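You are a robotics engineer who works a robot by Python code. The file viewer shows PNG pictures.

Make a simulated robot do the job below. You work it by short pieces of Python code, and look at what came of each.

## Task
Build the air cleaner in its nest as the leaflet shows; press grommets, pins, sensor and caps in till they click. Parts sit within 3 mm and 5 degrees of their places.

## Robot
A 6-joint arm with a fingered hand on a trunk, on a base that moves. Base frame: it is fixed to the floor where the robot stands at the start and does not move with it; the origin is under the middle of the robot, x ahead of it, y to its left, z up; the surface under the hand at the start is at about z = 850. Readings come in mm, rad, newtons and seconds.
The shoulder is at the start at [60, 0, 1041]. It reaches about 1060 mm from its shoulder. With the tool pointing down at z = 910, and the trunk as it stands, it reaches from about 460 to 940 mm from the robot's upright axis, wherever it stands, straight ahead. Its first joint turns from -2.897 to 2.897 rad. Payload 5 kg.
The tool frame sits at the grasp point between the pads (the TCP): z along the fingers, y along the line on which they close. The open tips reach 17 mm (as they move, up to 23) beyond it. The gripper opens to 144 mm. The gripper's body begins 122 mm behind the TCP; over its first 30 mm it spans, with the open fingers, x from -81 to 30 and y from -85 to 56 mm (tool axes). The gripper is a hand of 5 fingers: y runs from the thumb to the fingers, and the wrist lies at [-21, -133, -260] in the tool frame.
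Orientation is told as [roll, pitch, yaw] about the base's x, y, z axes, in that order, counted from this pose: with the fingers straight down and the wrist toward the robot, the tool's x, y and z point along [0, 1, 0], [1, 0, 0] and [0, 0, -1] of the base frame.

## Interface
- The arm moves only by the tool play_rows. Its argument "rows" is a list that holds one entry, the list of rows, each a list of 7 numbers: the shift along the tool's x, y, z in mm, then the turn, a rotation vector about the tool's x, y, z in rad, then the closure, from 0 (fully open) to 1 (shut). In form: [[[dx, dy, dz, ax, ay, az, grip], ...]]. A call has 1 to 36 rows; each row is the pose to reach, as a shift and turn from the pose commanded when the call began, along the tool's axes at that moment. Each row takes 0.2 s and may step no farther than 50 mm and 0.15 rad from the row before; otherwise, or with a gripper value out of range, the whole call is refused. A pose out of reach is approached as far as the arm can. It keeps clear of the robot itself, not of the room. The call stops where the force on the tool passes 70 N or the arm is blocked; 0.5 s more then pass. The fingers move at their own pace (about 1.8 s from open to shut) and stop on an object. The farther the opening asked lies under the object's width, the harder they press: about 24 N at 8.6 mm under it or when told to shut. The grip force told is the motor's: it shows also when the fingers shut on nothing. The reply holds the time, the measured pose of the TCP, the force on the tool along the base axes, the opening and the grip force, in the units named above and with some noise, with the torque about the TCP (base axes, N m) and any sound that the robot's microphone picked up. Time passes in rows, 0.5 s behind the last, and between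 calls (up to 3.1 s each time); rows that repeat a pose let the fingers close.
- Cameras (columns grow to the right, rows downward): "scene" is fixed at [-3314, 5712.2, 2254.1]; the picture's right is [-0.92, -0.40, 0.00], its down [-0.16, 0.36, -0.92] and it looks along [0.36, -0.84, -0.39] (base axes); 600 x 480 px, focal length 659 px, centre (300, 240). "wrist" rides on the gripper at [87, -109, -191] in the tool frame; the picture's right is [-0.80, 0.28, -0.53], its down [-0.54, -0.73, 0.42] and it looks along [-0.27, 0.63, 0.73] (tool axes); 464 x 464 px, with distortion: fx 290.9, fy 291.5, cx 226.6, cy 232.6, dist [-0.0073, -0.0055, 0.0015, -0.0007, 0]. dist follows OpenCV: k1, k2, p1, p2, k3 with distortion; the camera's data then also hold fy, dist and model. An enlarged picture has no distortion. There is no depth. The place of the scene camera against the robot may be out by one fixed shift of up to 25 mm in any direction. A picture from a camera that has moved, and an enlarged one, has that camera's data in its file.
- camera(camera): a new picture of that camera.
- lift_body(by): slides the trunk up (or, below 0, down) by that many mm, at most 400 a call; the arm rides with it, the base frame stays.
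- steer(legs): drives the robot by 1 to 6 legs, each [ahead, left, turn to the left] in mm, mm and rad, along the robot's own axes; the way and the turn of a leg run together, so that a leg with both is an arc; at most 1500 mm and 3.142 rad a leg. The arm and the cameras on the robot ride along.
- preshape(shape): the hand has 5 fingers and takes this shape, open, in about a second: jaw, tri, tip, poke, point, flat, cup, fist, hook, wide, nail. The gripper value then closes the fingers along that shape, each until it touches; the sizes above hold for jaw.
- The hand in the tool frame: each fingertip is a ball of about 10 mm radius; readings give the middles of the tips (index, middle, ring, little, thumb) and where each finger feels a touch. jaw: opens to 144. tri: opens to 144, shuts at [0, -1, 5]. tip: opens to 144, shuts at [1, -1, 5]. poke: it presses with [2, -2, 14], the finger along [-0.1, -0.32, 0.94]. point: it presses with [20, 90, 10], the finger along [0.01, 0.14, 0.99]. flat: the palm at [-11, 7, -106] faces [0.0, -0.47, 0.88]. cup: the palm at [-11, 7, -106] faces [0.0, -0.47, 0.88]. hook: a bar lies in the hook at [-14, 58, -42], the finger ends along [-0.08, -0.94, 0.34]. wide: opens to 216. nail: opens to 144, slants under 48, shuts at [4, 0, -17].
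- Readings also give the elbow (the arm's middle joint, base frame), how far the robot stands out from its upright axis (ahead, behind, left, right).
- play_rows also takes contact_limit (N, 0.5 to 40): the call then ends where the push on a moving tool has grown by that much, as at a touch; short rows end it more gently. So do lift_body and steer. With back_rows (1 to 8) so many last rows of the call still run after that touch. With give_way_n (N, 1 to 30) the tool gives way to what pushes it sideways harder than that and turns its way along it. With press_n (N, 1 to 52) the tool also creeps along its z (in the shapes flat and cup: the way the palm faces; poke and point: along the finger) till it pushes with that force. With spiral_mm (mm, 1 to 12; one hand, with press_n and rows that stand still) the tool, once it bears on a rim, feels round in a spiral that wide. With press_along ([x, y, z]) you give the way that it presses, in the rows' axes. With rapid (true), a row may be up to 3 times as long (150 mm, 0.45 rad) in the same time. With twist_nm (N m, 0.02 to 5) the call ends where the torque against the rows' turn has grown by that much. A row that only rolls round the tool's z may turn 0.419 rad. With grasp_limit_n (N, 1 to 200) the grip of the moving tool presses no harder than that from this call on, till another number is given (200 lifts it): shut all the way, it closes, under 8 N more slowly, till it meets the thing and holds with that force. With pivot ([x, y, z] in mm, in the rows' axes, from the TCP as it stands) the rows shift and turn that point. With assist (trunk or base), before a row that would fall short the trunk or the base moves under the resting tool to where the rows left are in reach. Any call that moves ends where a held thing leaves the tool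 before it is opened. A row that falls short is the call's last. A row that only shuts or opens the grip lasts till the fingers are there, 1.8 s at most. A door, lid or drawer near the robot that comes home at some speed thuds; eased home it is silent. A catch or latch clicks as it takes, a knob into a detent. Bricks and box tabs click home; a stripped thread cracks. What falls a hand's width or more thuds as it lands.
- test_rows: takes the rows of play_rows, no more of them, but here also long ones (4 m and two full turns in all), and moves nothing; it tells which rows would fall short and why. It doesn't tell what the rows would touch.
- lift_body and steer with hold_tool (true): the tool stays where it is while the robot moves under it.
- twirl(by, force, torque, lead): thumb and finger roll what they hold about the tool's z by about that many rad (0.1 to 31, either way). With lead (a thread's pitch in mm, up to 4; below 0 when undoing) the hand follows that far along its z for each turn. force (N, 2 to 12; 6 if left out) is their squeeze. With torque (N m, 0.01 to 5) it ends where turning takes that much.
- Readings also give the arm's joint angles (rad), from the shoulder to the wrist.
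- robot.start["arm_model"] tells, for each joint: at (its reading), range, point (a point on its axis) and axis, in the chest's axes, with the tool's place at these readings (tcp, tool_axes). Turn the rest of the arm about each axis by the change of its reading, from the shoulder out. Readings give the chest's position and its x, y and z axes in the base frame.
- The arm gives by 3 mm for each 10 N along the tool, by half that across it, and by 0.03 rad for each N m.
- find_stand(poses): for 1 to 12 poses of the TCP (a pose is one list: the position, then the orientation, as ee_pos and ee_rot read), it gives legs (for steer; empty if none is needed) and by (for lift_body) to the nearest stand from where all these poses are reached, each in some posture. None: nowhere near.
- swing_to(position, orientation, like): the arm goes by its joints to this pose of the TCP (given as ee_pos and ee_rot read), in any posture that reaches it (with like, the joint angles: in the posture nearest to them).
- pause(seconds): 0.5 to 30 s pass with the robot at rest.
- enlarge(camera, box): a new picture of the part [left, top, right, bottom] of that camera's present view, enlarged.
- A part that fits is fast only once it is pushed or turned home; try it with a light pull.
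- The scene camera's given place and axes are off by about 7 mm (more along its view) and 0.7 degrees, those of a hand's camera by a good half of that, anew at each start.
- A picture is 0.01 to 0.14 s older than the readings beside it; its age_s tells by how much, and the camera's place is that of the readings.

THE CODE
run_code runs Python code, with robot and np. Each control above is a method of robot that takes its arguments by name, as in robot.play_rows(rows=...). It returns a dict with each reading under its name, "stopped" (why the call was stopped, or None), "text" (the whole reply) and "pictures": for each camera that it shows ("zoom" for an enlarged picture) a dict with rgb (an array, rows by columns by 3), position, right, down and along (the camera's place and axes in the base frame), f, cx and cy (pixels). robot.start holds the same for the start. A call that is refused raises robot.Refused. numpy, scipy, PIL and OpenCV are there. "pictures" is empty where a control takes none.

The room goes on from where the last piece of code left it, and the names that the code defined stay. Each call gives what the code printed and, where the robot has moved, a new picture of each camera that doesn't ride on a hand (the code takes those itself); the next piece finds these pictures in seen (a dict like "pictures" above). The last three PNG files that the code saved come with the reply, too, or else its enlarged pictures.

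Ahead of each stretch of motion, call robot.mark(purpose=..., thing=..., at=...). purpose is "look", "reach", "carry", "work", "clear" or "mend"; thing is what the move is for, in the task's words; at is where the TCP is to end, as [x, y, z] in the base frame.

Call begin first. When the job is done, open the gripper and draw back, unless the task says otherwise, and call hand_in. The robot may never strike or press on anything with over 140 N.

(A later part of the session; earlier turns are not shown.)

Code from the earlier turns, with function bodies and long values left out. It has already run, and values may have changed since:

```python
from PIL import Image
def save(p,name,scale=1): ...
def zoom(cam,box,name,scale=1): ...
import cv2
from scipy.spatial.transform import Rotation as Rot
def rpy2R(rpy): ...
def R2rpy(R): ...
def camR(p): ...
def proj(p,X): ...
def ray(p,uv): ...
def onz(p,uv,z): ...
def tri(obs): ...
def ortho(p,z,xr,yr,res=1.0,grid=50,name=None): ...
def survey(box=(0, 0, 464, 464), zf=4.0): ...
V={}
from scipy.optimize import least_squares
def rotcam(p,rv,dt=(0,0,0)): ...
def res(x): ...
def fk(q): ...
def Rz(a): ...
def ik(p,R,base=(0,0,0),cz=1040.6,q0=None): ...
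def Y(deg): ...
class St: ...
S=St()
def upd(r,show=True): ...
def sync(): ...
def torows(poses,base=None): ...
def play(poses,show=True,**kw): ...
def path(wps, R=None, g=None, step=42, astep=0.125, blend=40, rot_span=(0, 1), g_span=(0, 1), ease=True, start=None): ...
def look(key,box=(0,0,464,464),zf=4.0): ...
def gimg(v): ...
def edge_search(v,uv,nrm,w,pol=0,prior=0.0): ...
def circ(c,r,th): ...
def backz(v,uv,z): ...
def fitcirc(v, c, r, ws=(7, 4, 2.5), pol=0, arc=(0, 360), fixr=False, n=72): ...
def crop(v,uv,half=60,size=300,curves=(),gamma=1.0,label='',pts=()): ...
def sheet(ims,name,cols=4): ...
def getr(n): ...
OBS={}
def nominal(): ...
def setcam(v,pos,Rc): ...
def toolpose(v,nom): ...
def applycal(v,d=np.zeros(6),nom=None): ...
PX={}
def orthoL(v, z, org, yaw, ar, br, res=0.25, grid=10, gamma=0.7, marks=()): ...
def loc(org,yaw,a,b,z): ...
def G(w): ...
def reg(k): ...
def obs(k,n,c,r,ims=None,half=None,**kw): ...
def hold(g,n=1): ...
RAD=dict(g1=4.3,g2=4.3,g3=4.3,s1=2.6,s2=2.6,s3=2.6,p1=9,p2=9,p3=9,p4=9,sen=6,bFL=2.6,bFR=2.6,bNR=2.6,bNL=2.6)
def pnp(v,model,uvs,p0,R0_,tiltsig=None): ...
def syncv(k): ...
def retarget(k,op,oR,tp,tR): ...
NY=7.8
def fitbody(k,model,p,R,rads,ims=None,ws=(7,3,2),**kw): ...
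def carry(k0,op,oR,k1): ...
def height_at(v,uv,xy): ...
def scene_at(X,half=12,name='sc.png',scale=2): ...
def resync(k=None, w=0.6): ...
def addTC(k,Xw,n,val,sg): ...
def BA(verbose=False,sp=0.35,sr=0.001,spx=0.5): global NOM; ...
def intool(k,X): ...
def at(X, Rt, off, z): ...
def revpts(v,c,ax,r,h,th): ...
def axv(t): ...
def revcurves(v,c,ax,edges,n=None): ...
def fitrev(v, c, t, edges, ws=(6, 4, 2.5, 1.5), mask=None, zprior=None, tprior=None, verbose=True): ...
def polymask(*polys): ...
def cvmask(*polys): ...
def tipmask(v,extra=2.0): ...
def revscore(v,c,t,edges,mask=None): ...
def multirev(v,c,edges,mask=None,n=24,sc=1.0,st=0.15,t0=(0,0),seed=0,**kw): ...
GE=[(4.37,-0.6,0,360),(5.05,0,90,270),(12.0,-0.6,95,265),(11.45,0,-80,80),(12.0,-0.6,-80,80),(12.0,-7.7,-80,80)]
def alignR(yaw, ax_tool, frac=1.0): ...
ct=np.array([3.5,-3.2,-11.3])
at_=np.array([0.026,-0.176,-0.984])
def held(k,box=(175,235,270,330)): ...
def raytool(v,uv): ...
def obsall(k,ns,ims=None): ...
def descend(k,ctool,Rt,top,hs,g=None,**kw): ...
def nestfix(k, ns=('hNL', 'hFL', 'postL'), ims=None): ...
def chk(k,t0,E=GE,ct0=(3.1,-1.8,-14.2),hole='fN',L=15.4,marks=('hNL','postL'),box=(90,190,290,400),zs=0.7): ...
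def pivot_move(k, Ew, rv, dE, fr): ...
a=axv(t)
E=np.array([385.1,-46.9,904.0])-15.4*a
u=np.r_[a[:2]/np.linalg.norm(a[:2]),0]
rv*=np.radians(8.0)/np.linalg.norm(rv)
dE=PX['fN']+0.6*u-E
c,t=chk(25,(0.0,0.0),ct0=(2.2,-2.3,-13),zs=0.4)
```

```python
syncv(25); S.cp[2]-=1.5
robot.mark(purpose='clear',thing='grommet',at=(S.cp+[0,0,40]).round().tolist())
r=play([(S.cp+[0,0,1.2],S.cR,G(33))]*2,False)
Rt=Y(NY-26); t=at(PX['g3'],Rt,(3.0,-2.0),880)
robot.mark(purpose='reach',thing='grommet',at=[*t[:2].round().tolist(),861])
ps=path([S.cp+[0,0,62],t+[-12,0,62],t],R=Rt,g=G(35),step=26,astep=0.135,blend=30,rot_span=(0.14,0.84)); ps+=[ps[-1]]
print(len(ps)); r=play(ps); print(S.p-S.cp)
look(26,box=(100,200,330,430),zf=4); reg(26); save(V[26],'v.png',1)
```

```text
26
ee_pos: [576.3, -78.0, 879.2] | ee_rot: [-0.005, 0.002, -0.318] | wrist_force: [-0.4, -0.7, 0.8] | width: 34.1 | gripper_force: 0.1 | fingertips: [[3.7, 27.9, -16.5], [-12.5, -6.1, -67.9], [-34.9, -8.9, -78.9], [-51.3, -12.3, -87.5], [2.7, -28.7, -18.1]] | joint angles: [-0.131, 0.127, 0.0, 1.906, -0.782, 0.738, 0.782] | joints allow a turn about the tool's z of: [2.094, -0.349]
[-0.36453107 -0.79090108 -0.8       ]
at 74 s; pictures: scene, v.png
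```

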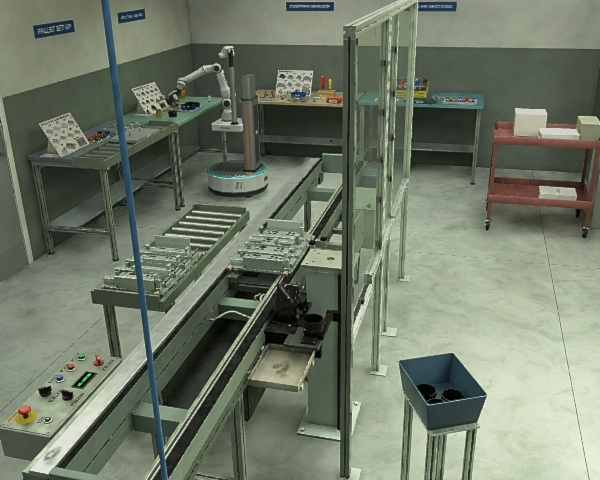

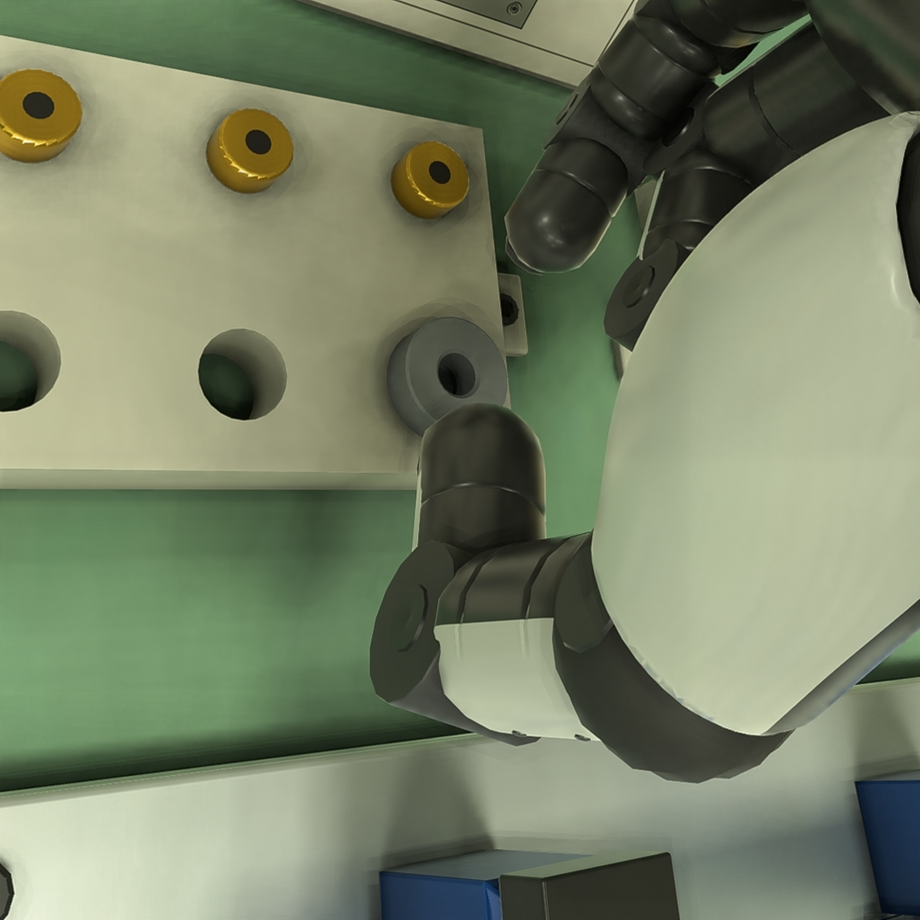

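```python
FITKW={}
def fix6(k,ns,ims=None,sp=0.5,sr=0.0012,spx=0.7):
    # refine the view's pose on known marks (tool pose prior from the readings)
    v=V[k]; applycal(v); U=[]
    for n in ns:
        kw=dict(pol=-1) if n[:4]=='post' else dict(pol=1,fixr=True) if n in('bFL','bNL','bFR','bNR') else {}
        kw.update(FITKW.get(n,{})); kw.setdefault('ws',(9*v['f']/1164,4,2))
        obs(k,'tmp',PX[n],RAD[n],ims,**kw); U.append(OBS.pop((k,'tmp')))
    U=np.array(U); X=np.array([PX[n] for n in ns]); k4=1163.6/v['f']
    def f(d):
        applycal(v,d); f.e=(proj(v,X)-U)*k4; e=f.e.ravel()/spx
        return np.r_[e/np.sqrt(np.sqrt(1+e*e/4)),d[:3]/sp,d[3:]/sr]
    s=least_squares(f,np.zeros(6),x_scale=[1,1,1,.003,.003,.003]); f(s.x)
    print('fix',s.x[:3].round(2),s.x[3:].round(4),'px',f.e.round(1).tolist())
def pick(k,name,yaw,off,ztouch,w,gl,zs=(15,10,6,3,1,-0.5,-2,-3.5)):
    syncv(k); Rt=Y(yaw); t=at(PX[name],Rt,off,ztouch)
    ps=[(t+[0,0,h],Rt,G(w)) for h in zs if t[2]+h<S.cp[2]-1]
    r=play(ps,contact_limit=2.5); print('from aim',(S.p-t).round(2))
    assert r['stopped'] and abs(S.p[2]-ztouch)<2.6, 'touch height off'
    S.cp=np.array([t[0],t[1],S.p[2]]); S.cR=Rt
    r=play(hold(1.0,2),grasp_limit_n=gl,press_n=3)
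    S.cp=np.array([t[0],t[1],S.p[2]]); S.cR=Rt
    return r
fix6(26,['s1','s2','s3']); c,r_=obs(26,'tmp',PX['g3'],4.37,ws=(8,4,2)); OBS.pop((26,'tmp')); print(c-PX['g3']); PX['g3']=c
r=pick(26,'g3',NY-26,(3.0,-2.0),861.3,35,6.2)
```

```text
fix [ 0.39 -0.33 -0.08] [ 0.0003  0.0001 -0.0005] px [[0.6, -0.3], [-0.2, -0.1], [-0.3, 0.3]]
[0.07355031 0.02275924 0.        ]
ee_pos: [577.0, -76.5, 862.7] | ee_rot: [0.001, -0.005, -0.318] | wrist_force: [-0.2, 0.3, 0.8] | width: 34.2 | gripper_force: 0.1 | fingertips: [[3.7, 27.9, -16.5], [-12.5, -6.1, -67.9], [-34.9, -8.9, -78.9], [-51.3, -12.3, -87.5], [2.7, -28.7, -18.1]] | touch: [[8.3, 21.9, -5.1], -, -, -, -] | joint angles: [-0.134, 0.141, 0.0, 1.932, -0.812, 0.689, 0.852] | joints allow a turn about the tool's z of: [2.269, -0.175] | stopped in row 8: the force on the tool changed by as much as was asked; the commanded pose now lies on the row's line, as far along as the tool got
from aim [0.26 0.69 1.4 ]
ee_pos: [576.3, -76.9, 861.4] | ee_rot: [0.001, -0.004, -0.319] | wrist_force: [1.0, 0.3, 2.2] | mean force: [-0.04, -0.36, 3.07] | width: 17.4 | gripper_force: 6.6 | fingertips: [[4.1, 17.1, -15.7], [-12.0, -3.9, -82.5], [-35.1, -8.6, -91.7], [-51.9, -9.0, -99.0], [2.2, -22.3, -17.3]] | touch: [[5.1, 10.0, -14.0], -, -, -, [1.8, -12.9, -13.4]] | joint angles: [-0.133, 0.143, 0.0, 1.934, -0.812, 0.688, 0.853] | joints allow a turn about the tool's z of: [2.269, -0.175]
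at 78 s; pictures: scene
```

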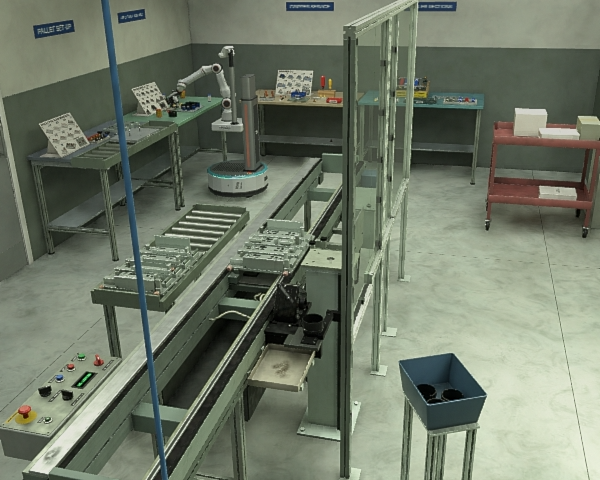

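```python
PX['postR']=onz(V[17],OBS[17,'postR'],PX['postL'][2]); PX['hNR']=onz(V[17],OBS[17,'hNR'],911.4)
HC=(PX['postL']+PX['postR'])/2; HY=7.7
PX['fR']=loc(HC,HY,0,-111,891.3); PX['hFR']=loc(HC,HY,63.1,-60.1,911.2); PX['fF']=np.array([437.05,-37.1,891.45]); print(HC,PX['fR'],loc(HC,HY,-27,111,0),PX['fN'],loc(HC,HY,27,111,0))
def carry_to(tp,Rt,zt,lift=(3,8,15,23),step=30,astep=0.13,side=(0,0),g=1.0,blend=30,span=(0.1,0.85)):
    p0=S.cp.copy(); up=[(p0+[0,0,h],S.cR,g) for h in lift]
    ps=up+path([np.r_[p0[:2],zt],np.r_[tp[:2]+side,zt],tp],R=Rt,step=step,astep=astep,blend=blend,rot_span=span,start=up[-1]); ps+=[ps[-1]]
    assert len(ps)<=36,len(ps)
    tx=robot.test_rows(rows=[torows(ps)])['text']; assert tx.startswith('every row'),tx
    r=play(ps); print(len(ps),'rows; off',(S.p-S.cp).round(1)); return r
Rt=alignR(NY,at_,0.7); tp=PX['fR']+[0,0,8+19]-Rt@ct
robot.mark(purpose='carry',thing='grommet',at=(tp-[0,0,19]).round().tolist())
r=carry_to(tp,Rt,942)
look(27,box=(40,130,330,420),zf=4.5); reg(27); save(V[27],'v.png',0.8)
```

```text
[ 425.14062867 -151.16189637  879.08671973] [ 440.01309525 -261.16103154  891.3       ] [383.5116157  -44.78038821   0.        ] [383.716214   -44.53083372 891.42977728] [437.02470848 -37.5451342    0.        ]
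ee_pos: [442.7, -264.8, 903.8] | ee_rot: [0.025, 0.119, 0.133] | wrist_force: [-0.1, 0.5, 0.0] | width: 16.6 | gripper_force: 6.0 | fingertips: [[4.1, 17.1, -15.7], [-11.8, -3.6, -83.3], [-36.0, -6.1, -93.2], [-53.3, -8.2, -99.7], [2.2, -22.3, -17.3]] | touch: [[1.2, 9.1, -11.0], -, -, -, [0.1, -14.4, -7.6]] | joint angles: [0.475, -0.159, 0.0, 2.115, 0.141, 0.878, -0.918] | joints allow a turn about the tool's z of: [4.189, -1.745]
18 rows; off [ 0.5 -0.6 -2.8]
at 82 s; pictures: scene, v.png
```

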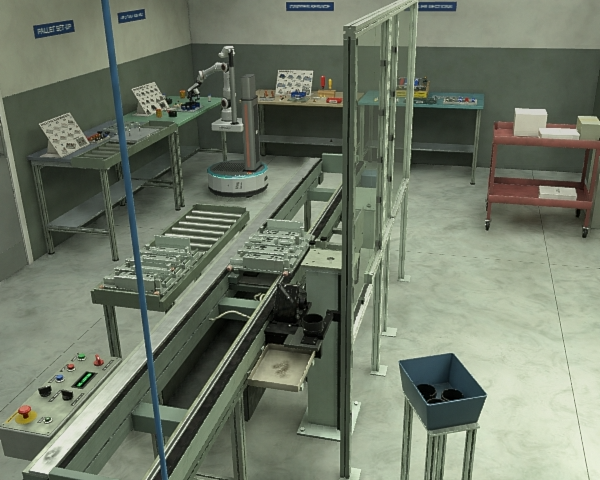

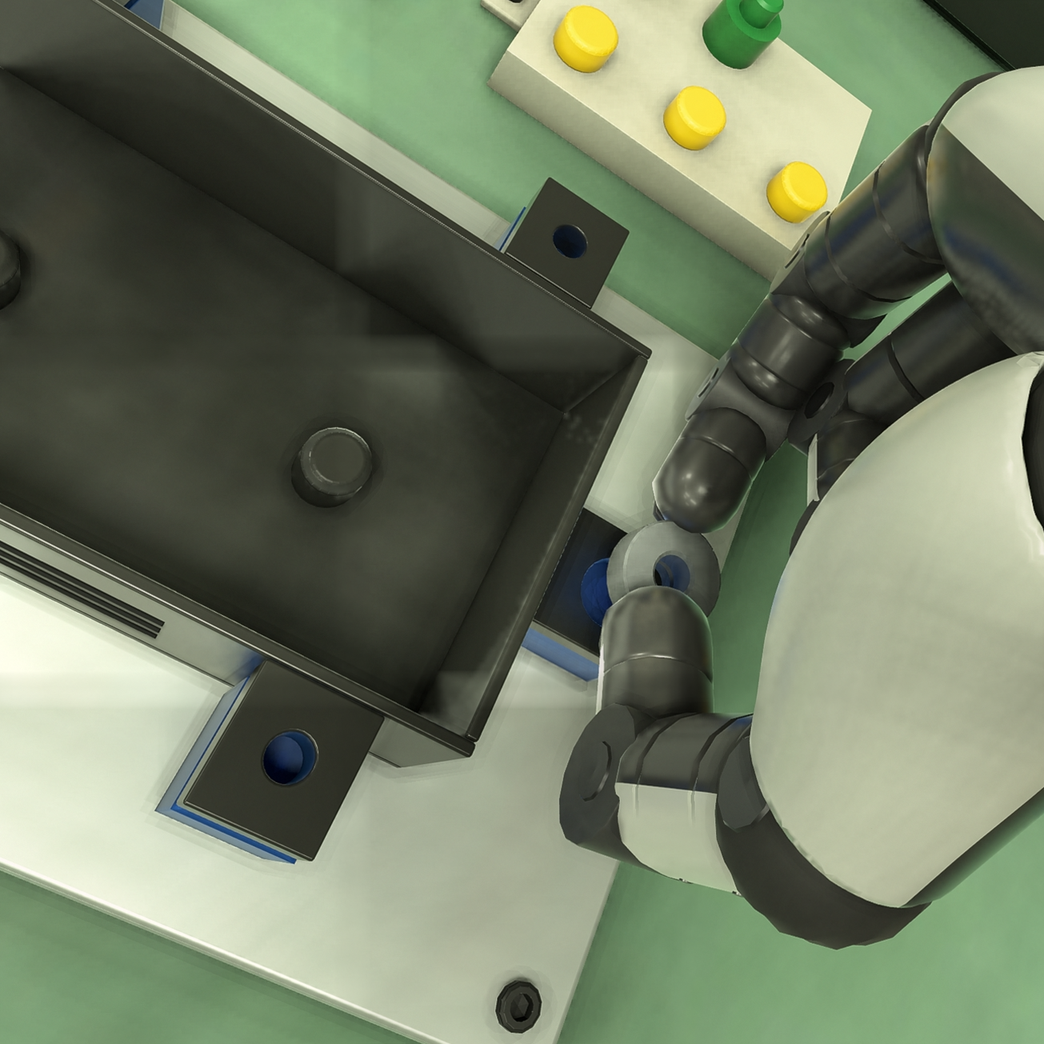

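```python
ims=[]
obsall(27,['hNR','hFR','bNR','p2','p3','p4'],ims); obs(27,'postR',PX['postR'],5.5,ims,ws=(6,3,2),pol=-1)
BA(); v=V[27]
c,r_=obs(27,'tmp',PX['fR'],8.35,ims,ws=(8,4,2),arc=(-70,50),fixr=True); OBS.pop((27,'tmp'))
print('fR seen',c.round(2),'model',PX['fR'].round(2),'hFR',onz(v,OBS[27,'hFR'],911.2).round(2),PX['hFR'].round(2),PX['hNR'].round(2),PX['postR'].round(2))
sheet(ims,'c.png',4)
def ymid():
    T=np.array(S.r['fingertips']); tc=[t for t in S.r.get('touch',[]) if isinstance(t,(list,tuple))]
    return (T[0,1]+T[4,1])/2,(np.mean([t[1] for t in tc]) if len(tc)==2 else None)
def heldfit(k,E,ct0,ax0,zs=0.25,n=10,half=130,name='c2.png',extra=(),st=0.08,sc=0.6):
    v=V[k]; p,Rt=v['tool']; c0=p+Rt@np.array(ct0,float); a=Rt@np.array(ax0,float)
    c,t=multirev(v,c0,E,tipmask(v),n=n,sc=sc,st=st,t0=a[:2]/a[2],zprior=(c0[2],zs))
    print('in tool',intool(k,c),(Rt.T@axv(t)).round(3),'ymid',ymid())
    Image.fromarray(crop(v,proj(v,c)[0],half*v['f']/1450,600,revcurves(v,c,axv(t),E)+list(extra),0.5)).save(name)
    return Rt.T@(c-p),Rt.T@axv(t)
cT,aT=heldfit(27,GE,(2.8,-3.0,-11.8),at_)
```

```text
mount [-0.38 -3.67 -2.69] [-0.0053 -0.0005  0.0062] sd [0.25 0.27 0.43] rms px 0.17 TC [ 0.6 -1.3  0.1 -0.4  1. ] last view [ 0.25 -0.27  0.3 ] [-0.0002 -0.0003 -0.0003]
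fR seen [ 440.39 -260.81  891.3 ] model [ 440.01 -261.16  891.3 ] hFR [ 496.01 -201.88  911.2 ] [ 495.72 -202.27  911.2 ] [ 371.16 -218.95  912.11] [ 430.93 -192.76  879.3 ]
scores [4.71, 4.66, 4.66, 4.64, 4.62, 4.61]
rev [ 441.19 -262.59  916.47] tilt deg [-2.9  1.9] res [0.02, -0.47, -0.21, -0.43, 1.56, -0.49] med 0.44 166
in tool [  2.25  -2.84 -11.95] [ 0.064 -0.165 -0.984] ymid (np.float64(-2.5999999999999996), np.float64(-2.6500000000000004))
at 82 s; pictures: c.png, c2.png
```

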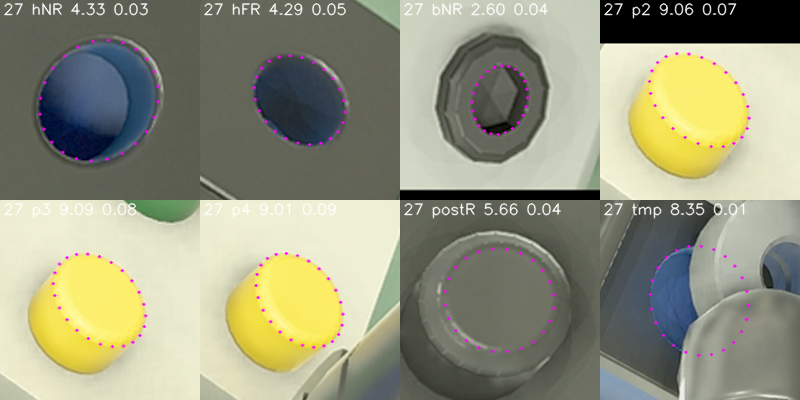

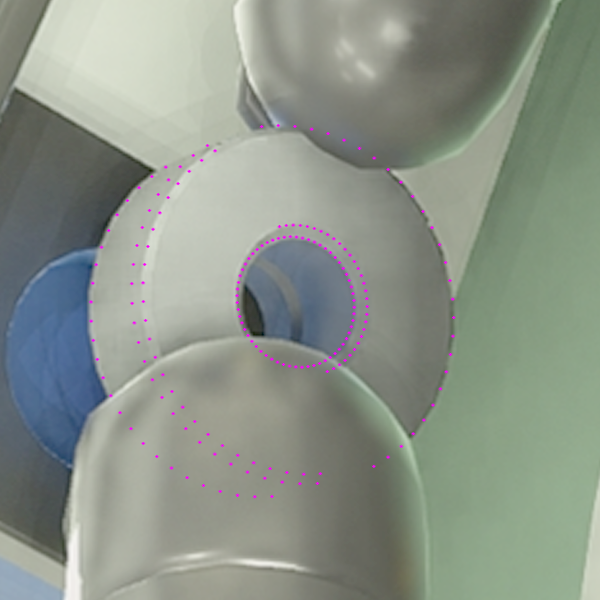

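```python
def wallmap(v,c,ax,r,hs,ths,gamma=0.5):
    uv=np.array([proj(v,revpts(v,c,ax,r,h,np.radians(ths))) for h in hs]).astype(np.float32)-0.5
    im=cv2.remap(np.array(v['rgb']).astype(np.uint8),uv[...,0],uv[...,1],cv2.INTER_CUBIC); im=(255*(im/255.)**gamma).astype(np.uint8)
    for h in range(int(np.floor(hs[0])),int(hs[-1]),-1):
        i=int(np.argmin(np.abs(hs-h))); cv2.line(im,(0,i),(8,i),(255,0,255),1); cv2.putText(im,str(h),(10,i+4),0,0.35,(255,255,255),1)
    return im
hs=np.arange(2,-18,-0.04); ths=np.linspace(100,260,300)
v=V[16]; v['tool']=V[17]['tool']; setcam(v,V[17]['position'],camR(V[17]))
c1,_,_=fitcirc(v,[437.08,-37.06,899.0],4.37,ws=(6,3,2)); c1=c1+[0,0,0.6]
c2,_,_=fitcirc(V[9],PX['g1']-[0,0,0.3],4.37,ws=(6,3,2)); c2=c2+[0,0,0.6]
p,Rt=V[27]['tool']
ims=[wallmap(v,c1,np.array([0,0,1.]),4.37,hs,ths),wallmap(V[9],c2,np.array([0,0,1.]),4.37,hs,ths),wallmap(V[27],p+Rt@cT,Rt@aT,4.37,hs,ths)]
ths=np.linspace(-80,80,300)
ims+=[wallmap(v,c1,np.array([0,0,1.]),12,hs,ths),wallmap(V[9],c2,np.array([0,0,1.]),12,hs,ths),wallmap(V[27],p+Rt@cT,Rt@aT,12,hs,ths)]
sheet(ims,'c.png',3)
```

```text
at 82 s; pictures: c.png
```

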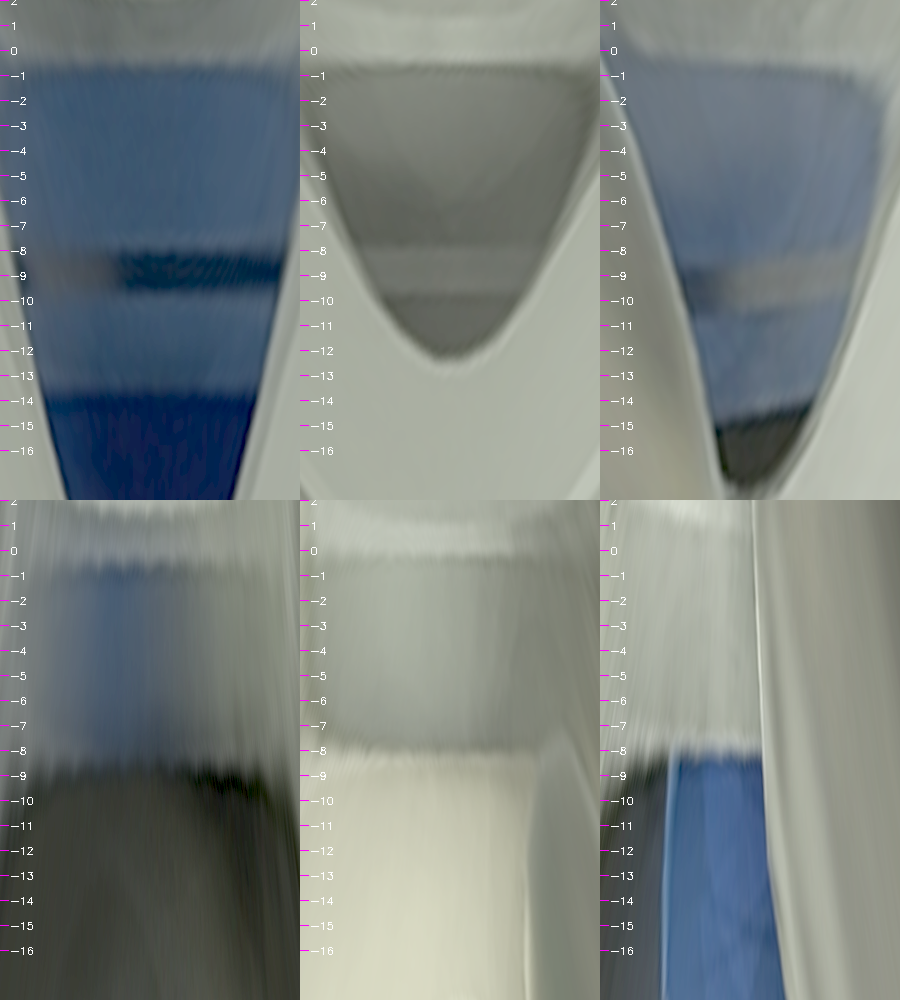

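```python
GE=[(4.37,-0.6,0,360),(5.05,0,90,270),(12.0,-0.6,95,265),(11.45,0,-80,80),(12.0,-0.6,-80,80),(12.0,-8.1,-80,80),(4.37,-8.0,140,220),(4.37,-9.7,144,216),(4.37,-13.8,160,200)]
v=V[27]; p,Rt=v['tool']; best=[]
for tx in (-0.02,0.02,0.06):
  for ty in (-0.2,-0.17,-0.14):
    for dx in (-0.3,0,0.3):
        c0=p+Rt@np.array([2.1+dx,-2.8,-11.9]); a=Rt@np.array([tx,ty,-0.98])
        c,t=fitrev(v,c0,a[:2]/a[2],GE,ws=(4,2.5,1.5),mask=tipmask(v),zprior=(c0[2],0.25),verbose=False); best.append((round(revscore(v,c,t,GE,tipmask(v)),2),intool(27,c),(Rt.T@axv(t)).round(3),c,t))
best.sort(key=lambda b:-b[0])
for b in best[:5]: print(b[:3])
c,t=best[0][3:]; cT,aT=Rt.T@(c-p),Rt.T@axv(t)
Image.fromarray(crop(v,proj(v,c)[0],110,700,revcurves(v,c,axv(t),GE),0.7)).save('c2.png')
```

```text
(4.79, array([  1.93,  -2.88, -11.95]), array([ 0.003, -0.17 , -0.985]))
(4.79, array([  1.93,  -2.87, -11.95]), array([ 0.002, -0.169, -0.986]))
(4.79, array([  1.92,  -2.86, -11.94]), array([ 0.003, -0.167, -0.986]))
(4.79, array([  1.97,  -2.86, -11.95]), array([ 0.011, -0.164, -0.986]))
(4.78, array([  1.98,  -2.87, -11.95]), array([ 0.009, -0.166, -0.986]))
at 82 s; pictures: c2.png
```

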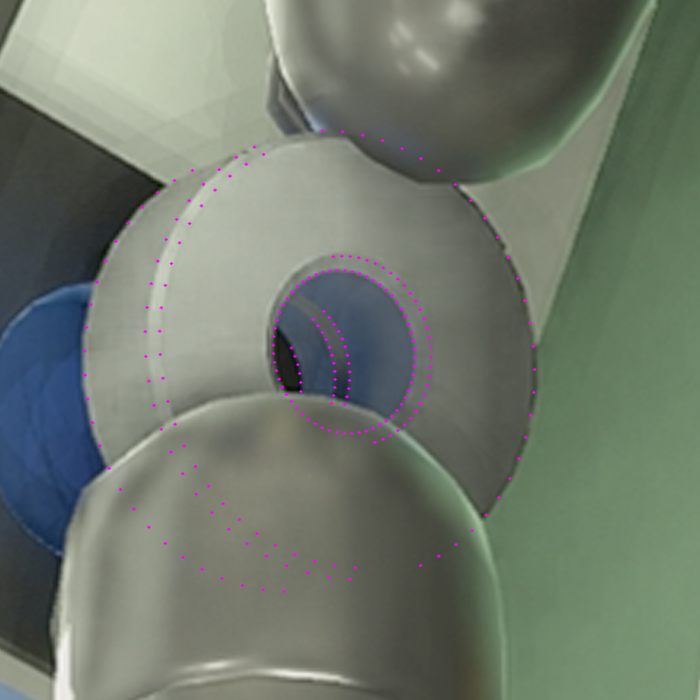

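```python
PX['fR']=np.array([440.35,-260.85,891.6]); PX['hFR']=onz(V[27],OBS[27,'hFR'],911.5)
eT=cT-14.4*aT; Rt=alignR(NY,aT)
r=descend(27,eT,Rt,PX['fR'],(7,4,2.3,2,2))
def aim(k,marks,E,cT,aT,L,hole,box,zf=4.5,refit=True,zs=0.2):
    look(k,box=box,zf=zf); reg(k); fix6(k,marks); v=V[k]; p,Rt=v['tool']
    c=p+Rt@cT; a=Rt@aT
    if refit:
        c,t=fitrev(v,c,a[:2]/a[2],E,ws=(3,2,1.5),mask=tipmask(v),zprior=(c[2],zs)); a=axv(t); print('in tool',intool(k,c),(Rt.T@a).round(3))
    d=c-L*a-PX[hole]; print('end-hole',d.round(2))
    Image.fromarray(crop(v,proj(v,c)[0],120*v['f']/1310,500,revcurves(v,c,a,E),0.6)).save('c2.png')
    return d
d=aim(28,['hNR','hFR','postR'],GE,cT,aT,14.4,'fR',(90,170,290,370))
```

```text
ee_pos: [440.3, -261.0, 895.7] | ee_rot: [-0.001, 0.174, 0.14] | wrist_force: [0.1, 0.5, -0.6] | width: 15.2 | gripper_force: 6.2 | fingertips: [[4.1, 17.1, -15.7], [-11.8, -3.6, -83.3], [-36.0, -6.1, -93.2], [-53.3, -8.2, -99.7], [2.3, -21.2, -17.9]] | touch: [[1.9, 9.5, -12.0], -, -, -, [0.0, -13.0, -7.9]] | joint angles: [0.442, -0.133, 0.0, 2.098, 0.054, 0.894, -0.853] | joints allow a turn about the tool's z of: [3.142, -1.745]
from seat [-1.1   1.62  1.97]
fix [-0.05 -0.72  0.21] [ 0.0006  0.0001 -0.0002] px [[0.4, 0.3], [0.7, 0.8], [-4.5, -2.2]]
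rev [ 439.93 -260.31  907.8 ] tilt deg [1.1 0.8] res [0.08, -0.37, -0.25, -0.05, 0.46, -0.07, -0.02, 0.21, -0.33] med 0.21 180
in tool [  2.2   -2.74 -11.99] [ 0.012 -0.153 -0.988]
end-hole [-0.7   0.34  1.8 ]
at 83 s; pictures: scene, c2.png
```

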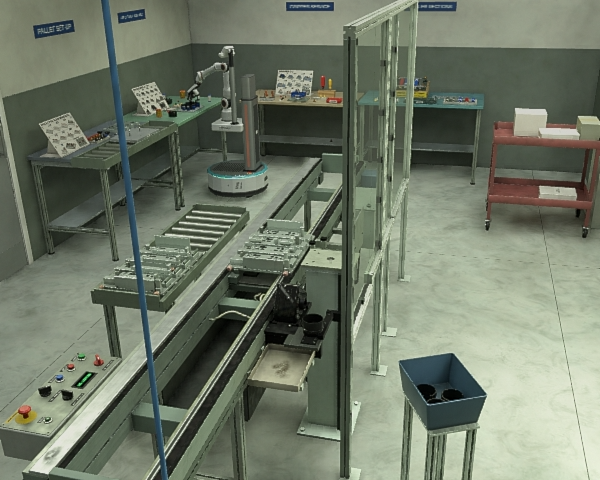

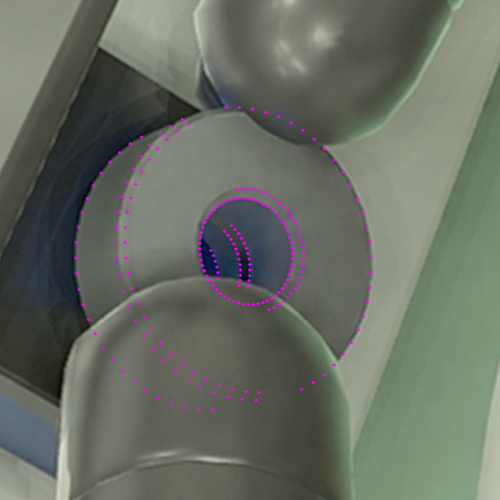

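```python
def sink(d,hs,lim,**kw):
    dd=np.array([-d[0],-d[1],0]); p0=S.cp.copy()
    r=play([(p0+dd+[0,0,-h],S.cR,S.g) for h in hs],contact_limit=lim,**kw); print('sank',(S.p-p0-dd).round(2)); return r
r=sink(d,(0,1.2,2.6,4,5.5,7,8.3,9.5,10.7,12),4)
```

```text
ee_pos: [441.4, -262.6, 892.9] | ee_rot: [-0.001, 0.174, 0.14] | wrist_force: [-0.1, 0.1, 1.2] | width: 15.2 | gripper_force: 6.5 | fingertips: [[4.1, 17.1, -15.7], [-11.8, -3.6, -83.3], [-36.0, -6.1, -93.2], [-53.3, -8.2, -99.7], [3.7, -21.0, -18.0]] | touch: [[2.0, 9.4, -10.1], -, -, -, [-0.6, -14.7, -7.7]] | joint angles: [0.442, -0.127, 0.0, 2.1, 0.058, 0.887, -0.853] | joints allow a turn about the tool's z of: [3.142, -1.745] | stopped in row 6: the force on the tool changed by as much as was asked; the commanded pose now lies on the row's line, as far along as the tool got
sank [-0.7   0.36 -2.83]
at 85 s; pictures: scene
```

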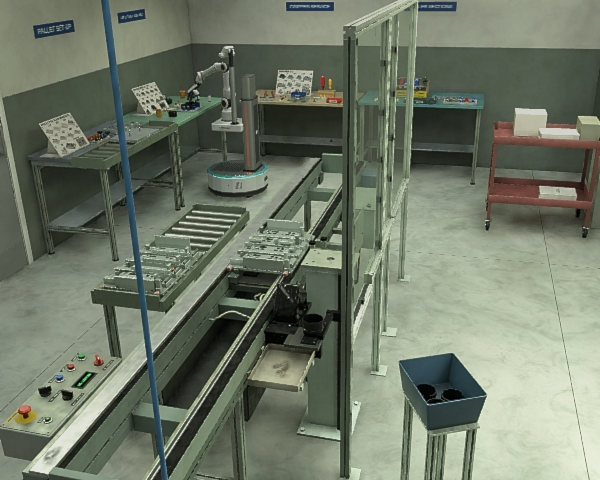

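```python
look(29,box=(90,170,290,370),zf=5); reg(29); ims=[]; fix6(29,['hNR','hFR','bNR'][:2],ims)
c1,a1=heldfit(29,GE,(2.4,-2.7,-12.0),(0.03,-0.16,-0.98),n=14,st=0.07)
p,Rt=V[29]['tool']; print('end-hole',(p+Rt@(c1-14.4*a1)-PX['fR']).round(2))
Image.fromarray(orthoL(V[29],891.6,PX['fR'],NY,(-30,30),(-30,30),0.08,5,0.45,[(0,0,8.35)])).save('o.png')
Image.fromarray(orthoL(V[27],891.6,PX['fR'],NY,(-30,30),(-30,30),0.08,5,0.45,[(0,0,8.35)])).save('o1.png')
```

```text
fix [-0.3   0.06 -0.21] [-0.0001 -0.0001 -0.0005] px [[-0.2, -0.1], [0.2, 0.3]]
scores [4.95, 4.93, 4.93, 4.93, 4.93, 4.5]
rev [ 440.49 -259.98  905.23] tilt deg [-1.2  8.5] res [0.27, -0.48, 0.01, 0.0, 0.25, -0.03, 0.04, 0.04, -0.45] med 0.25 182
in tool [  2.99  -2.83 -12.02] [ 0.148 -0.173 -0.974] ymid (np.float64(-1.9499999999999993), np.float64(-2.6499999999999995))
end-hole [ 0.44 -1.25 -0.61]
at 85 s; pictures: c2.png, o.png, o1.png
```

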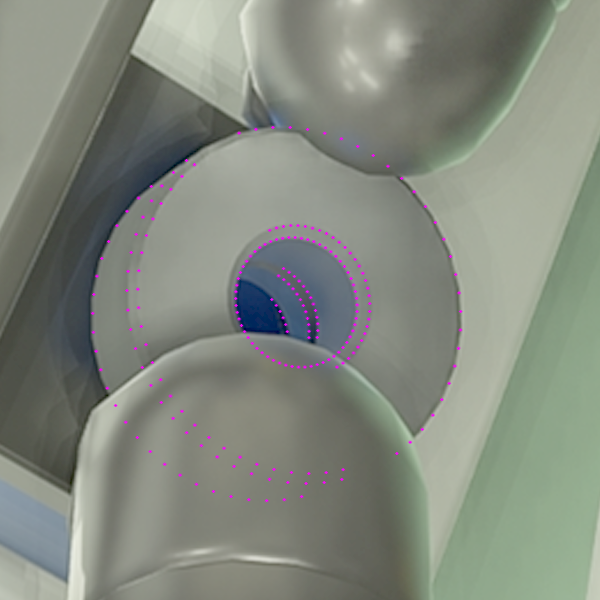

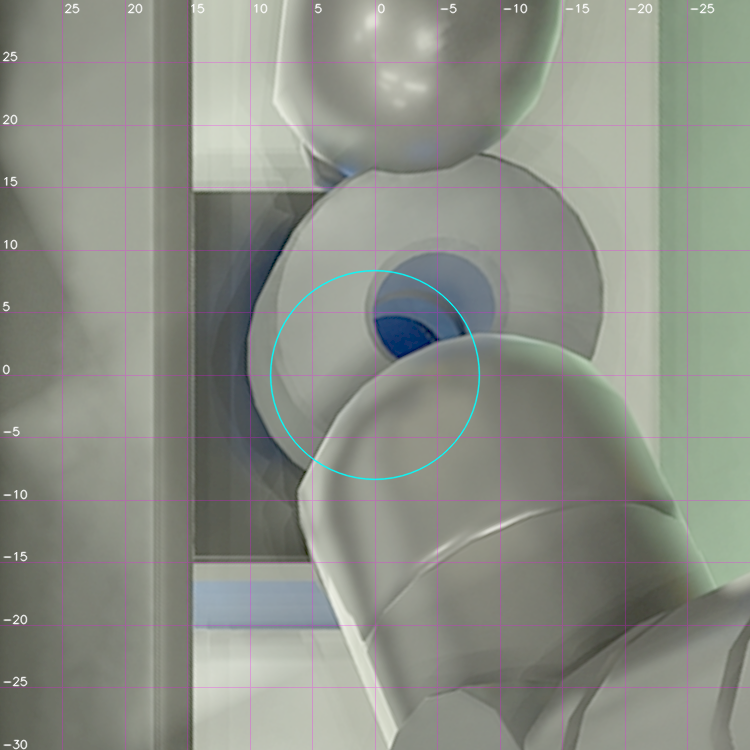

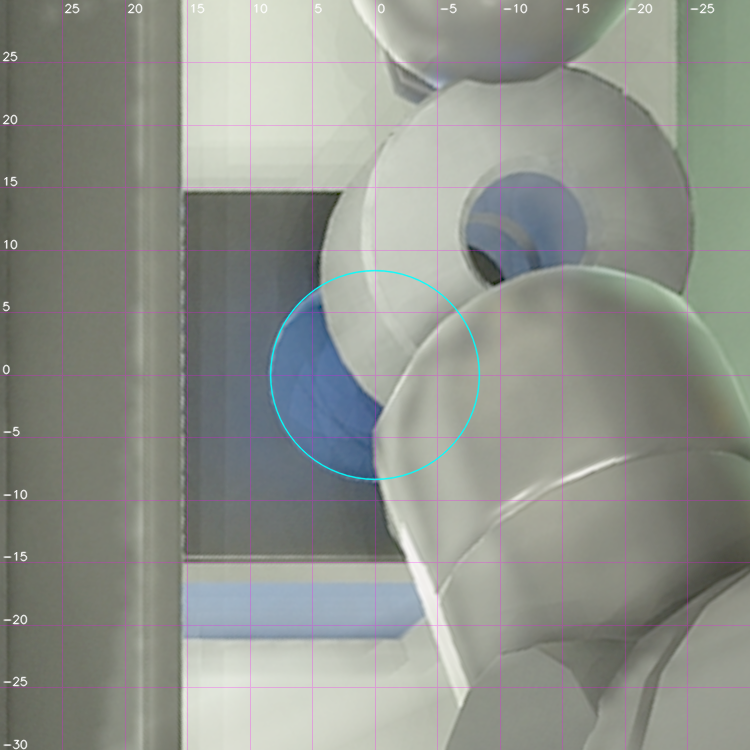

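```python
robot.mark(purpose='mend',thing='grommet',at=(S.cp+[-0.4,0.3,-6]).round().tolist())
r=play([(S.cp+d,S.cR,1.0) for d in ([0,0,1.4],[-0.3,1.1,1.5],[-0.5,2.0,1.4],[-0.5,2.0,0.3],[-0.5,2.0,-1.0],[-0.5,1.9,-2.2],[-0.4,1.3,-3.4],[-0.3,0.5,-4.6],[-0.3,0.0,-5.8],[-0.3,-0.2,-7.0],[-0.3,-0.2,-8.2])],contact_limit=5)
look(30,box=(90,170,290,370),zf=5); reg(30); fix6(30,['hNR','hFR'])
c1,a1=heldfit(30,GE,(2.6,-2.7,-12.0),(0.08,-0.16,-0.98),n=14,st=0.07)
p,Rt=V[30]['tool']; print('end-hole',(p+Rt@(c1-14.4*a1)-PX['fR']).round(2))
```

```text
ee_pos: [441.9, -262.9, 888.7] | ee_rot: [-0.001, 0.174, 0.14] | wrist_force: [0.9, 0.8, 0.0] | width: 15.1 | gripper_force: 6.3 | fingertips: [[4.1, 17.1, -15.7], [-11.8, -3.6, -83.3], [-36.0, -6.1, -93.2], [-53.3, -8.2, -99.7], [3.7, -21.0, -18.0]] | touch: [[3.2, 10.2, -8.7], -, -, -, [0.8, -13.7, -7.9]] | joint angles: [0.443, -0.124, 0.0, 2.107, 0.066, 0.874, -0.859] | joints allow a turn about the tool's z of: [4.189, -1.745] | heard: snap | stopped in row 11: the force on the tool changed by as much as was asked; the commanded pose now lies on the row's line, as far along as the tool got
fix [-0.83 -0.41 -0.66] [-0.0002  0.0001  0.0001] px [[-0.0, -0.0], [-0.1, 0.5]]
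scores [4.67, 4.67, 4.67, 4.67, 4.67, 4.67]
rev [ 440.19 -260.81  901.22] tilt deg [ 0.5 -0.1] res [0.25, -0.49, -0.24, 0.0, 0.26, -0.25, 0.02, 0.02, -0.59] med 0.25 164
in tool [  2.93  -3.01 -11.98] [-0.003 -0.165 -0.986] ymid (np.float64(-1.9499999999999993), np.float64(-1.75))
end-hole [-0.28  0.07 -4.78]
at 88 s; pictures: scene, c2.png
```

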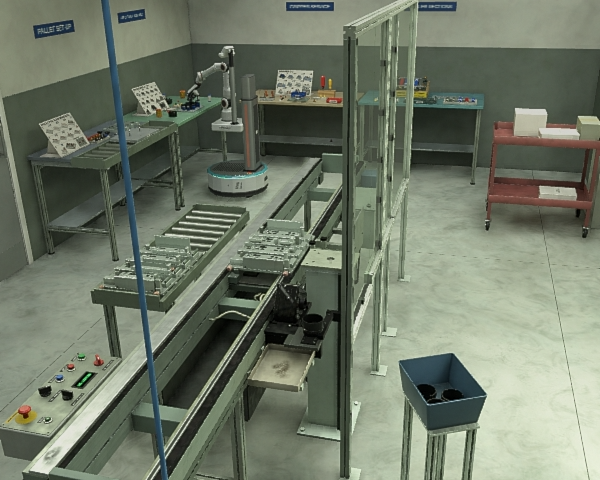

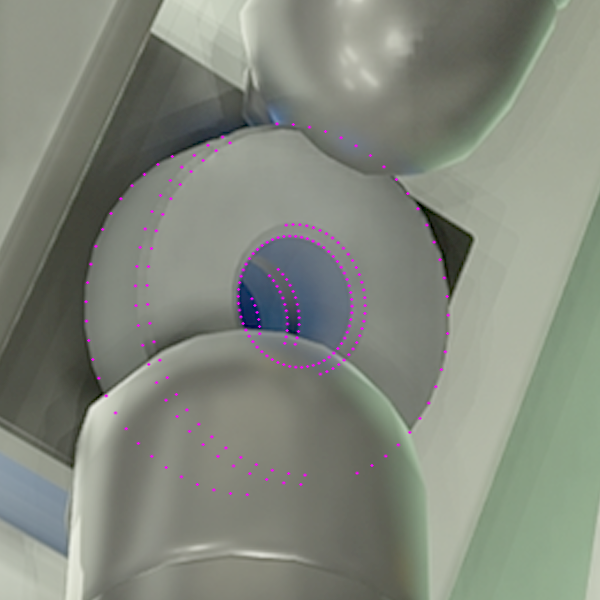

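```python
syncv(30)
robot.mark(purpose='clear',thing='grommet',at=(S.cp+[0,0,45]).round().tolist())
r=play(hold(G(31),1),False)
def YT(yaw,tilt=0,roll=0):
    # yaw, then the hand's top leans toward the fingers by tilt and toward tool +x by roll (degrees)
    return Y(yaw)@Rot.from_euler('xy',[np.radians(tilt),-np.radians(roll)]).as_matrix()
print((YT(0,10)@[0,0,-1]).round(2),(YT(0,0,10)@[0,0,-1]).round(2))
Rt=YT(30,-3); t=PX['s1']-Rt@np.array([3.0,-1.5,-13.5])+[0,0,19]
robot.mark(purpose='reach',thing='sleeve',at=(t-[0,0,19]).round().tolist())
ps=path([S.cp+[0,0,55],t+[-25,-25,60],t],R=Rt,g=G(26),step=36,blend=35,rot_span=(0.12,0.85),g_span=(0.3,0.8)); ps+=[ps[-1]]
print(len(ps)); r=play(ps); print(S.p-S.cp)
look(31,box=(100,200,330,430),zf=4); reg(31); save(V[31],'v.png',1)
```

```text
[0.17 0.   0.98] [0.   0.17 0.98]
15
ee_pos: [612.7, 15.2, 879.0] | ee_rot: [-0.002, -0.051, 0.525] | wrist_force: [0.3, 0.7, 0.5] | width: 26.7 | gripper_force: 0.1 | fingertips: [[3.3, 23.9, -15.9], [-11.9, -5.3, -67.6], [-35.3, -10.0, -78.3], [-52.0, -11.9, -87.3], [3.2, -24.0, -17.7]] | joint angles: [-0.068, 0.251, 0.0, 1.763, 0.297, 0.576, -0.798] | joints allow a turn about the tool's z of: [0.0, -1.745]
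[ 0.48665908  0.60969128 -0.87501657]
at 94 s; pictures: scene, v.png
```

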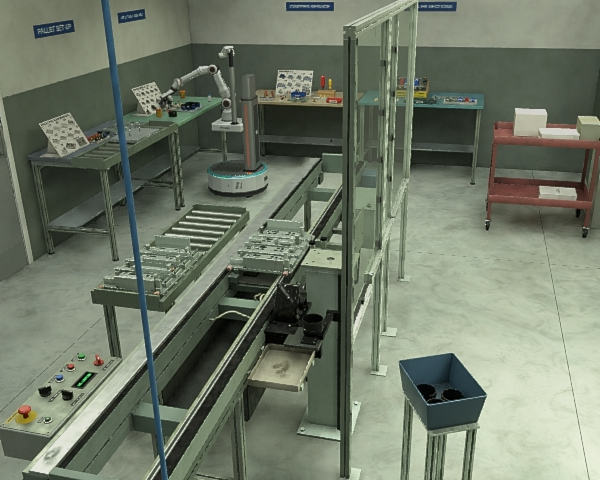

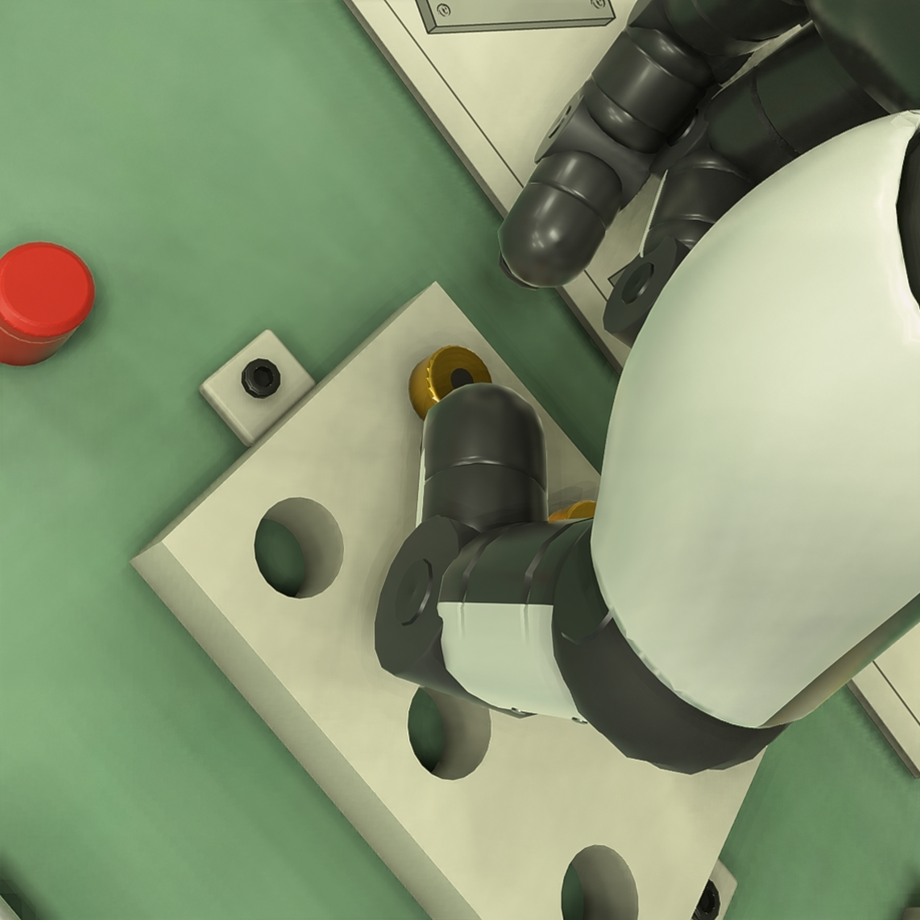

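```python
ims=[]
for n,g_ in (('t1','g1'),('t2','g2'),('t3','g3')): PX[n]=np.r_[PX[g_][:2],866.0]; RAD[n]=9.2
c,r_=obs(14,'t1',PX['t1'],9.2,ims,ws=(8,4,2)); print(c-PX['t1'],r_); PX['t1']=c; RAD['t1']=RAD['t2']=RAD['t3']=r_
c,r_=obs(26,'t2',PX['t2'],9.2,ims,ws=(8,4,2)); print(c-PX['t2'],r_); PX['t2']=c
OBS.pop((14,'t1'));OBS.pop((26,'t2'))
FITKW['s1']=dict(arc=(200,340),fixr=True); RAD['s1']=RAD['s2']=RAD['s3']=2.68
fix6(31,['t1','t2'],ims); sheet(ims,'c.png',4); FITKW.pop('s1')
print(intool(31,PX['s1']))
def pick(k,X,Rt,ctool,w,gl,zs=(15,10,6,3,1,-0.5,-2,-3.5),tol=2.6):
    # X: middle of the part's top; ctool: where that is to lie in the tool frame when the nails touch
    syncv(k); t=np.array(X)-Rt@np.array(ctool,float)
    ps=[(t+[0,0,h],Rt,G(w)) for h in zs if t[2]+h<S.cp[2]-1]
    r=play(ps,contact_limit=2.5); print('from aim',(S.p-t).round(2))
    assert r['stopped'] and abs(S.p[2]-t[2])<tol, 'touch height off'
    S.cp=np.array([t[0],t[1],S.p[2]]); S.cR=Rt
    r=play(hold(1.0,2),grasp_limit_n=gl,press_n=3)
    S.cp=np.array([t[0],t[1],S.p[2]-1.2]); S.cR=Rt
    return r
r=pick(31,PX['s1'],YT(30,-3),(3.0,-1.5,-13.2),26,5)
v=held(32,(190,230,268,308)); save(v,'v.png',1.5)
```

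```text
[ 0.16408707 -0.06568934  0.        ] 8.742883494917114
[-0.23580251  0.21347978  0.        ] 8.758040928224826
fix [ 0.15  0.98 -0.37] [ 0.0003 -0.0001 -0.0005] px [[0.6, -0.1], [-1.6, -0.1]]
[ 2.33 -2.94  4.62]
ee_pos: [612.9, 15.5, 862.1] | ee_rot: [-0.002, -0.051, 0.525] | wrist_force: [0.4, 0.3, 1.7] | width: 26.6 | gripper_force: 0.0 | fingertips: [[3.3, 23.9, -15.9], [-11.9, -5.3, -67.6], [-35.3, -10.0, -78.3], [-52.0, -11.9, -87.3], [3.2, -24.0, -17.7]] | touch: [-, -, -, -, [2.9, -25.3, -6.6]] | joint angles: [-0.066, 0.272, 0.0, 1.782, 0.34, 0.536, -0.826] | joints allow a turn about the tool's z of: [0.0, -1.745] | stopped in row 8: the force on the tool changed by as much as was asked; the commanded pose now lies on the row's line, as far along as the tool got
from aim [0.7  0.92 0.93]
ee_pos: [611.9, 15.0, 861.5] | ee_rot: [-0.003, -0.053, 0.524] | wrist_force: [0.8, -0.5, 4.3] | mean force: [-0.04, -0.83, 3.69] | width: 9.8 | gripper_force: 5.2 | fingertips: [[5.1, 13.0, -15.9], [-12.5, -4.3, -79.5], [-34.4, -8.7, -88.6], [-51.4, -10.3, -96.3], [3.2, -17.6, -17.6]] | touch: [[4.9, 5.8, -10.3], -, -, -, [1.9, -9.5, -13.3]] | joint angles: [-0.066, 0.271, 0.0, 1.787, 0.349, 0.531, -0.831] | joints allow a turn about the tool's z of: [0.0, -1.745]
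at 98 s; pictures: scene, c.png, v.png
```

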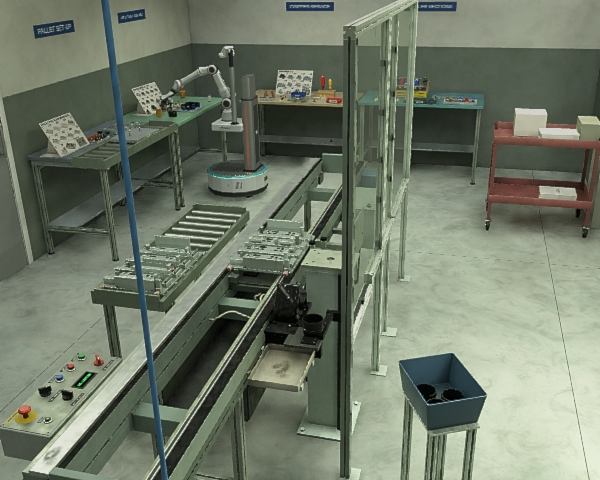

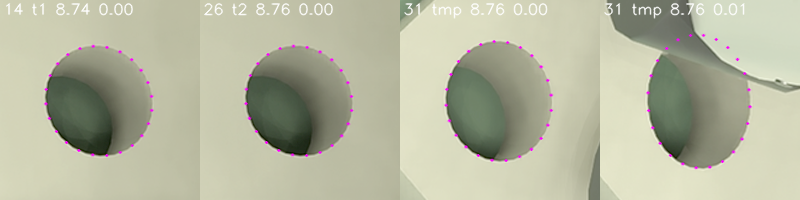

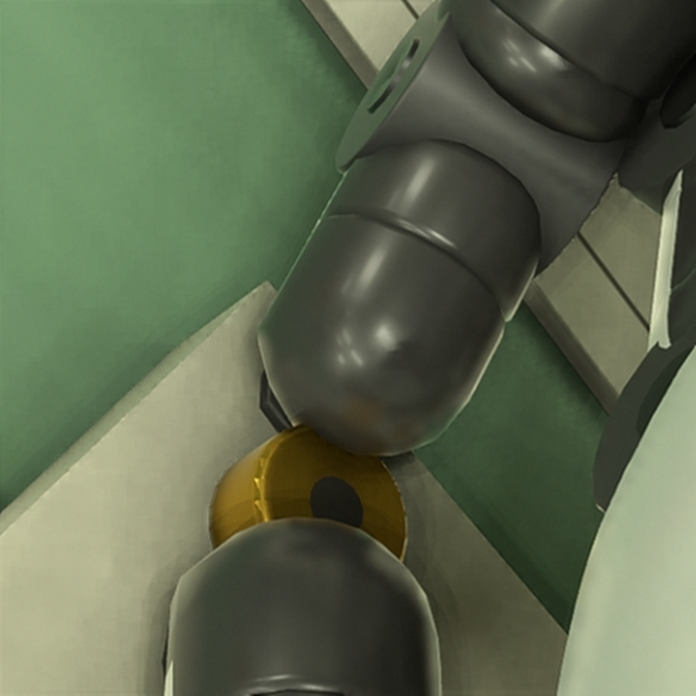

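```python
robot.mark(purpose='carry',thing='sleeve',at=[386,-47,895])
r=play([(S.cp+[0,0,h],S.cR,1.0) for h in (3,7,13,20,27,34,39,40)]); print(S.p-S.cp)
v=held(33,(185,240,263,318)); save(v,'v.png',1.5)
z=scene_at(S.p+[0,0,10],6)
```

```text
ee_pos: [610.7, 15.6, 899.0] | ee_rot: [-0.004, -0.051, 0.523] | wrist_force: [-0.5, -1.3, 0.7] | width: 8.0 | gripper_force: 2.9 | fingertips: [[5.1, 13.0, -15.9], [-11.4, -4.2, -76.5], [-34.5, -7.8, -87.3], [-52.2, -10.0, -94.9], [3.2, -17.6, -17.6]] | touch: [[1.4, 6.2, -7.4], -, -, -, [2.0, -9.9, -7.5]] | joint angles: [-0.066, 0.232, 0.0, 1.737, 0.251, 0.623, -0.773] | joints allow a turn about the tool's z of: [0.0, -1.745]
[-1.49974364  1.01754167 -1.3       ]
at 100 s; pictures: scene, v.png, sc.png
```

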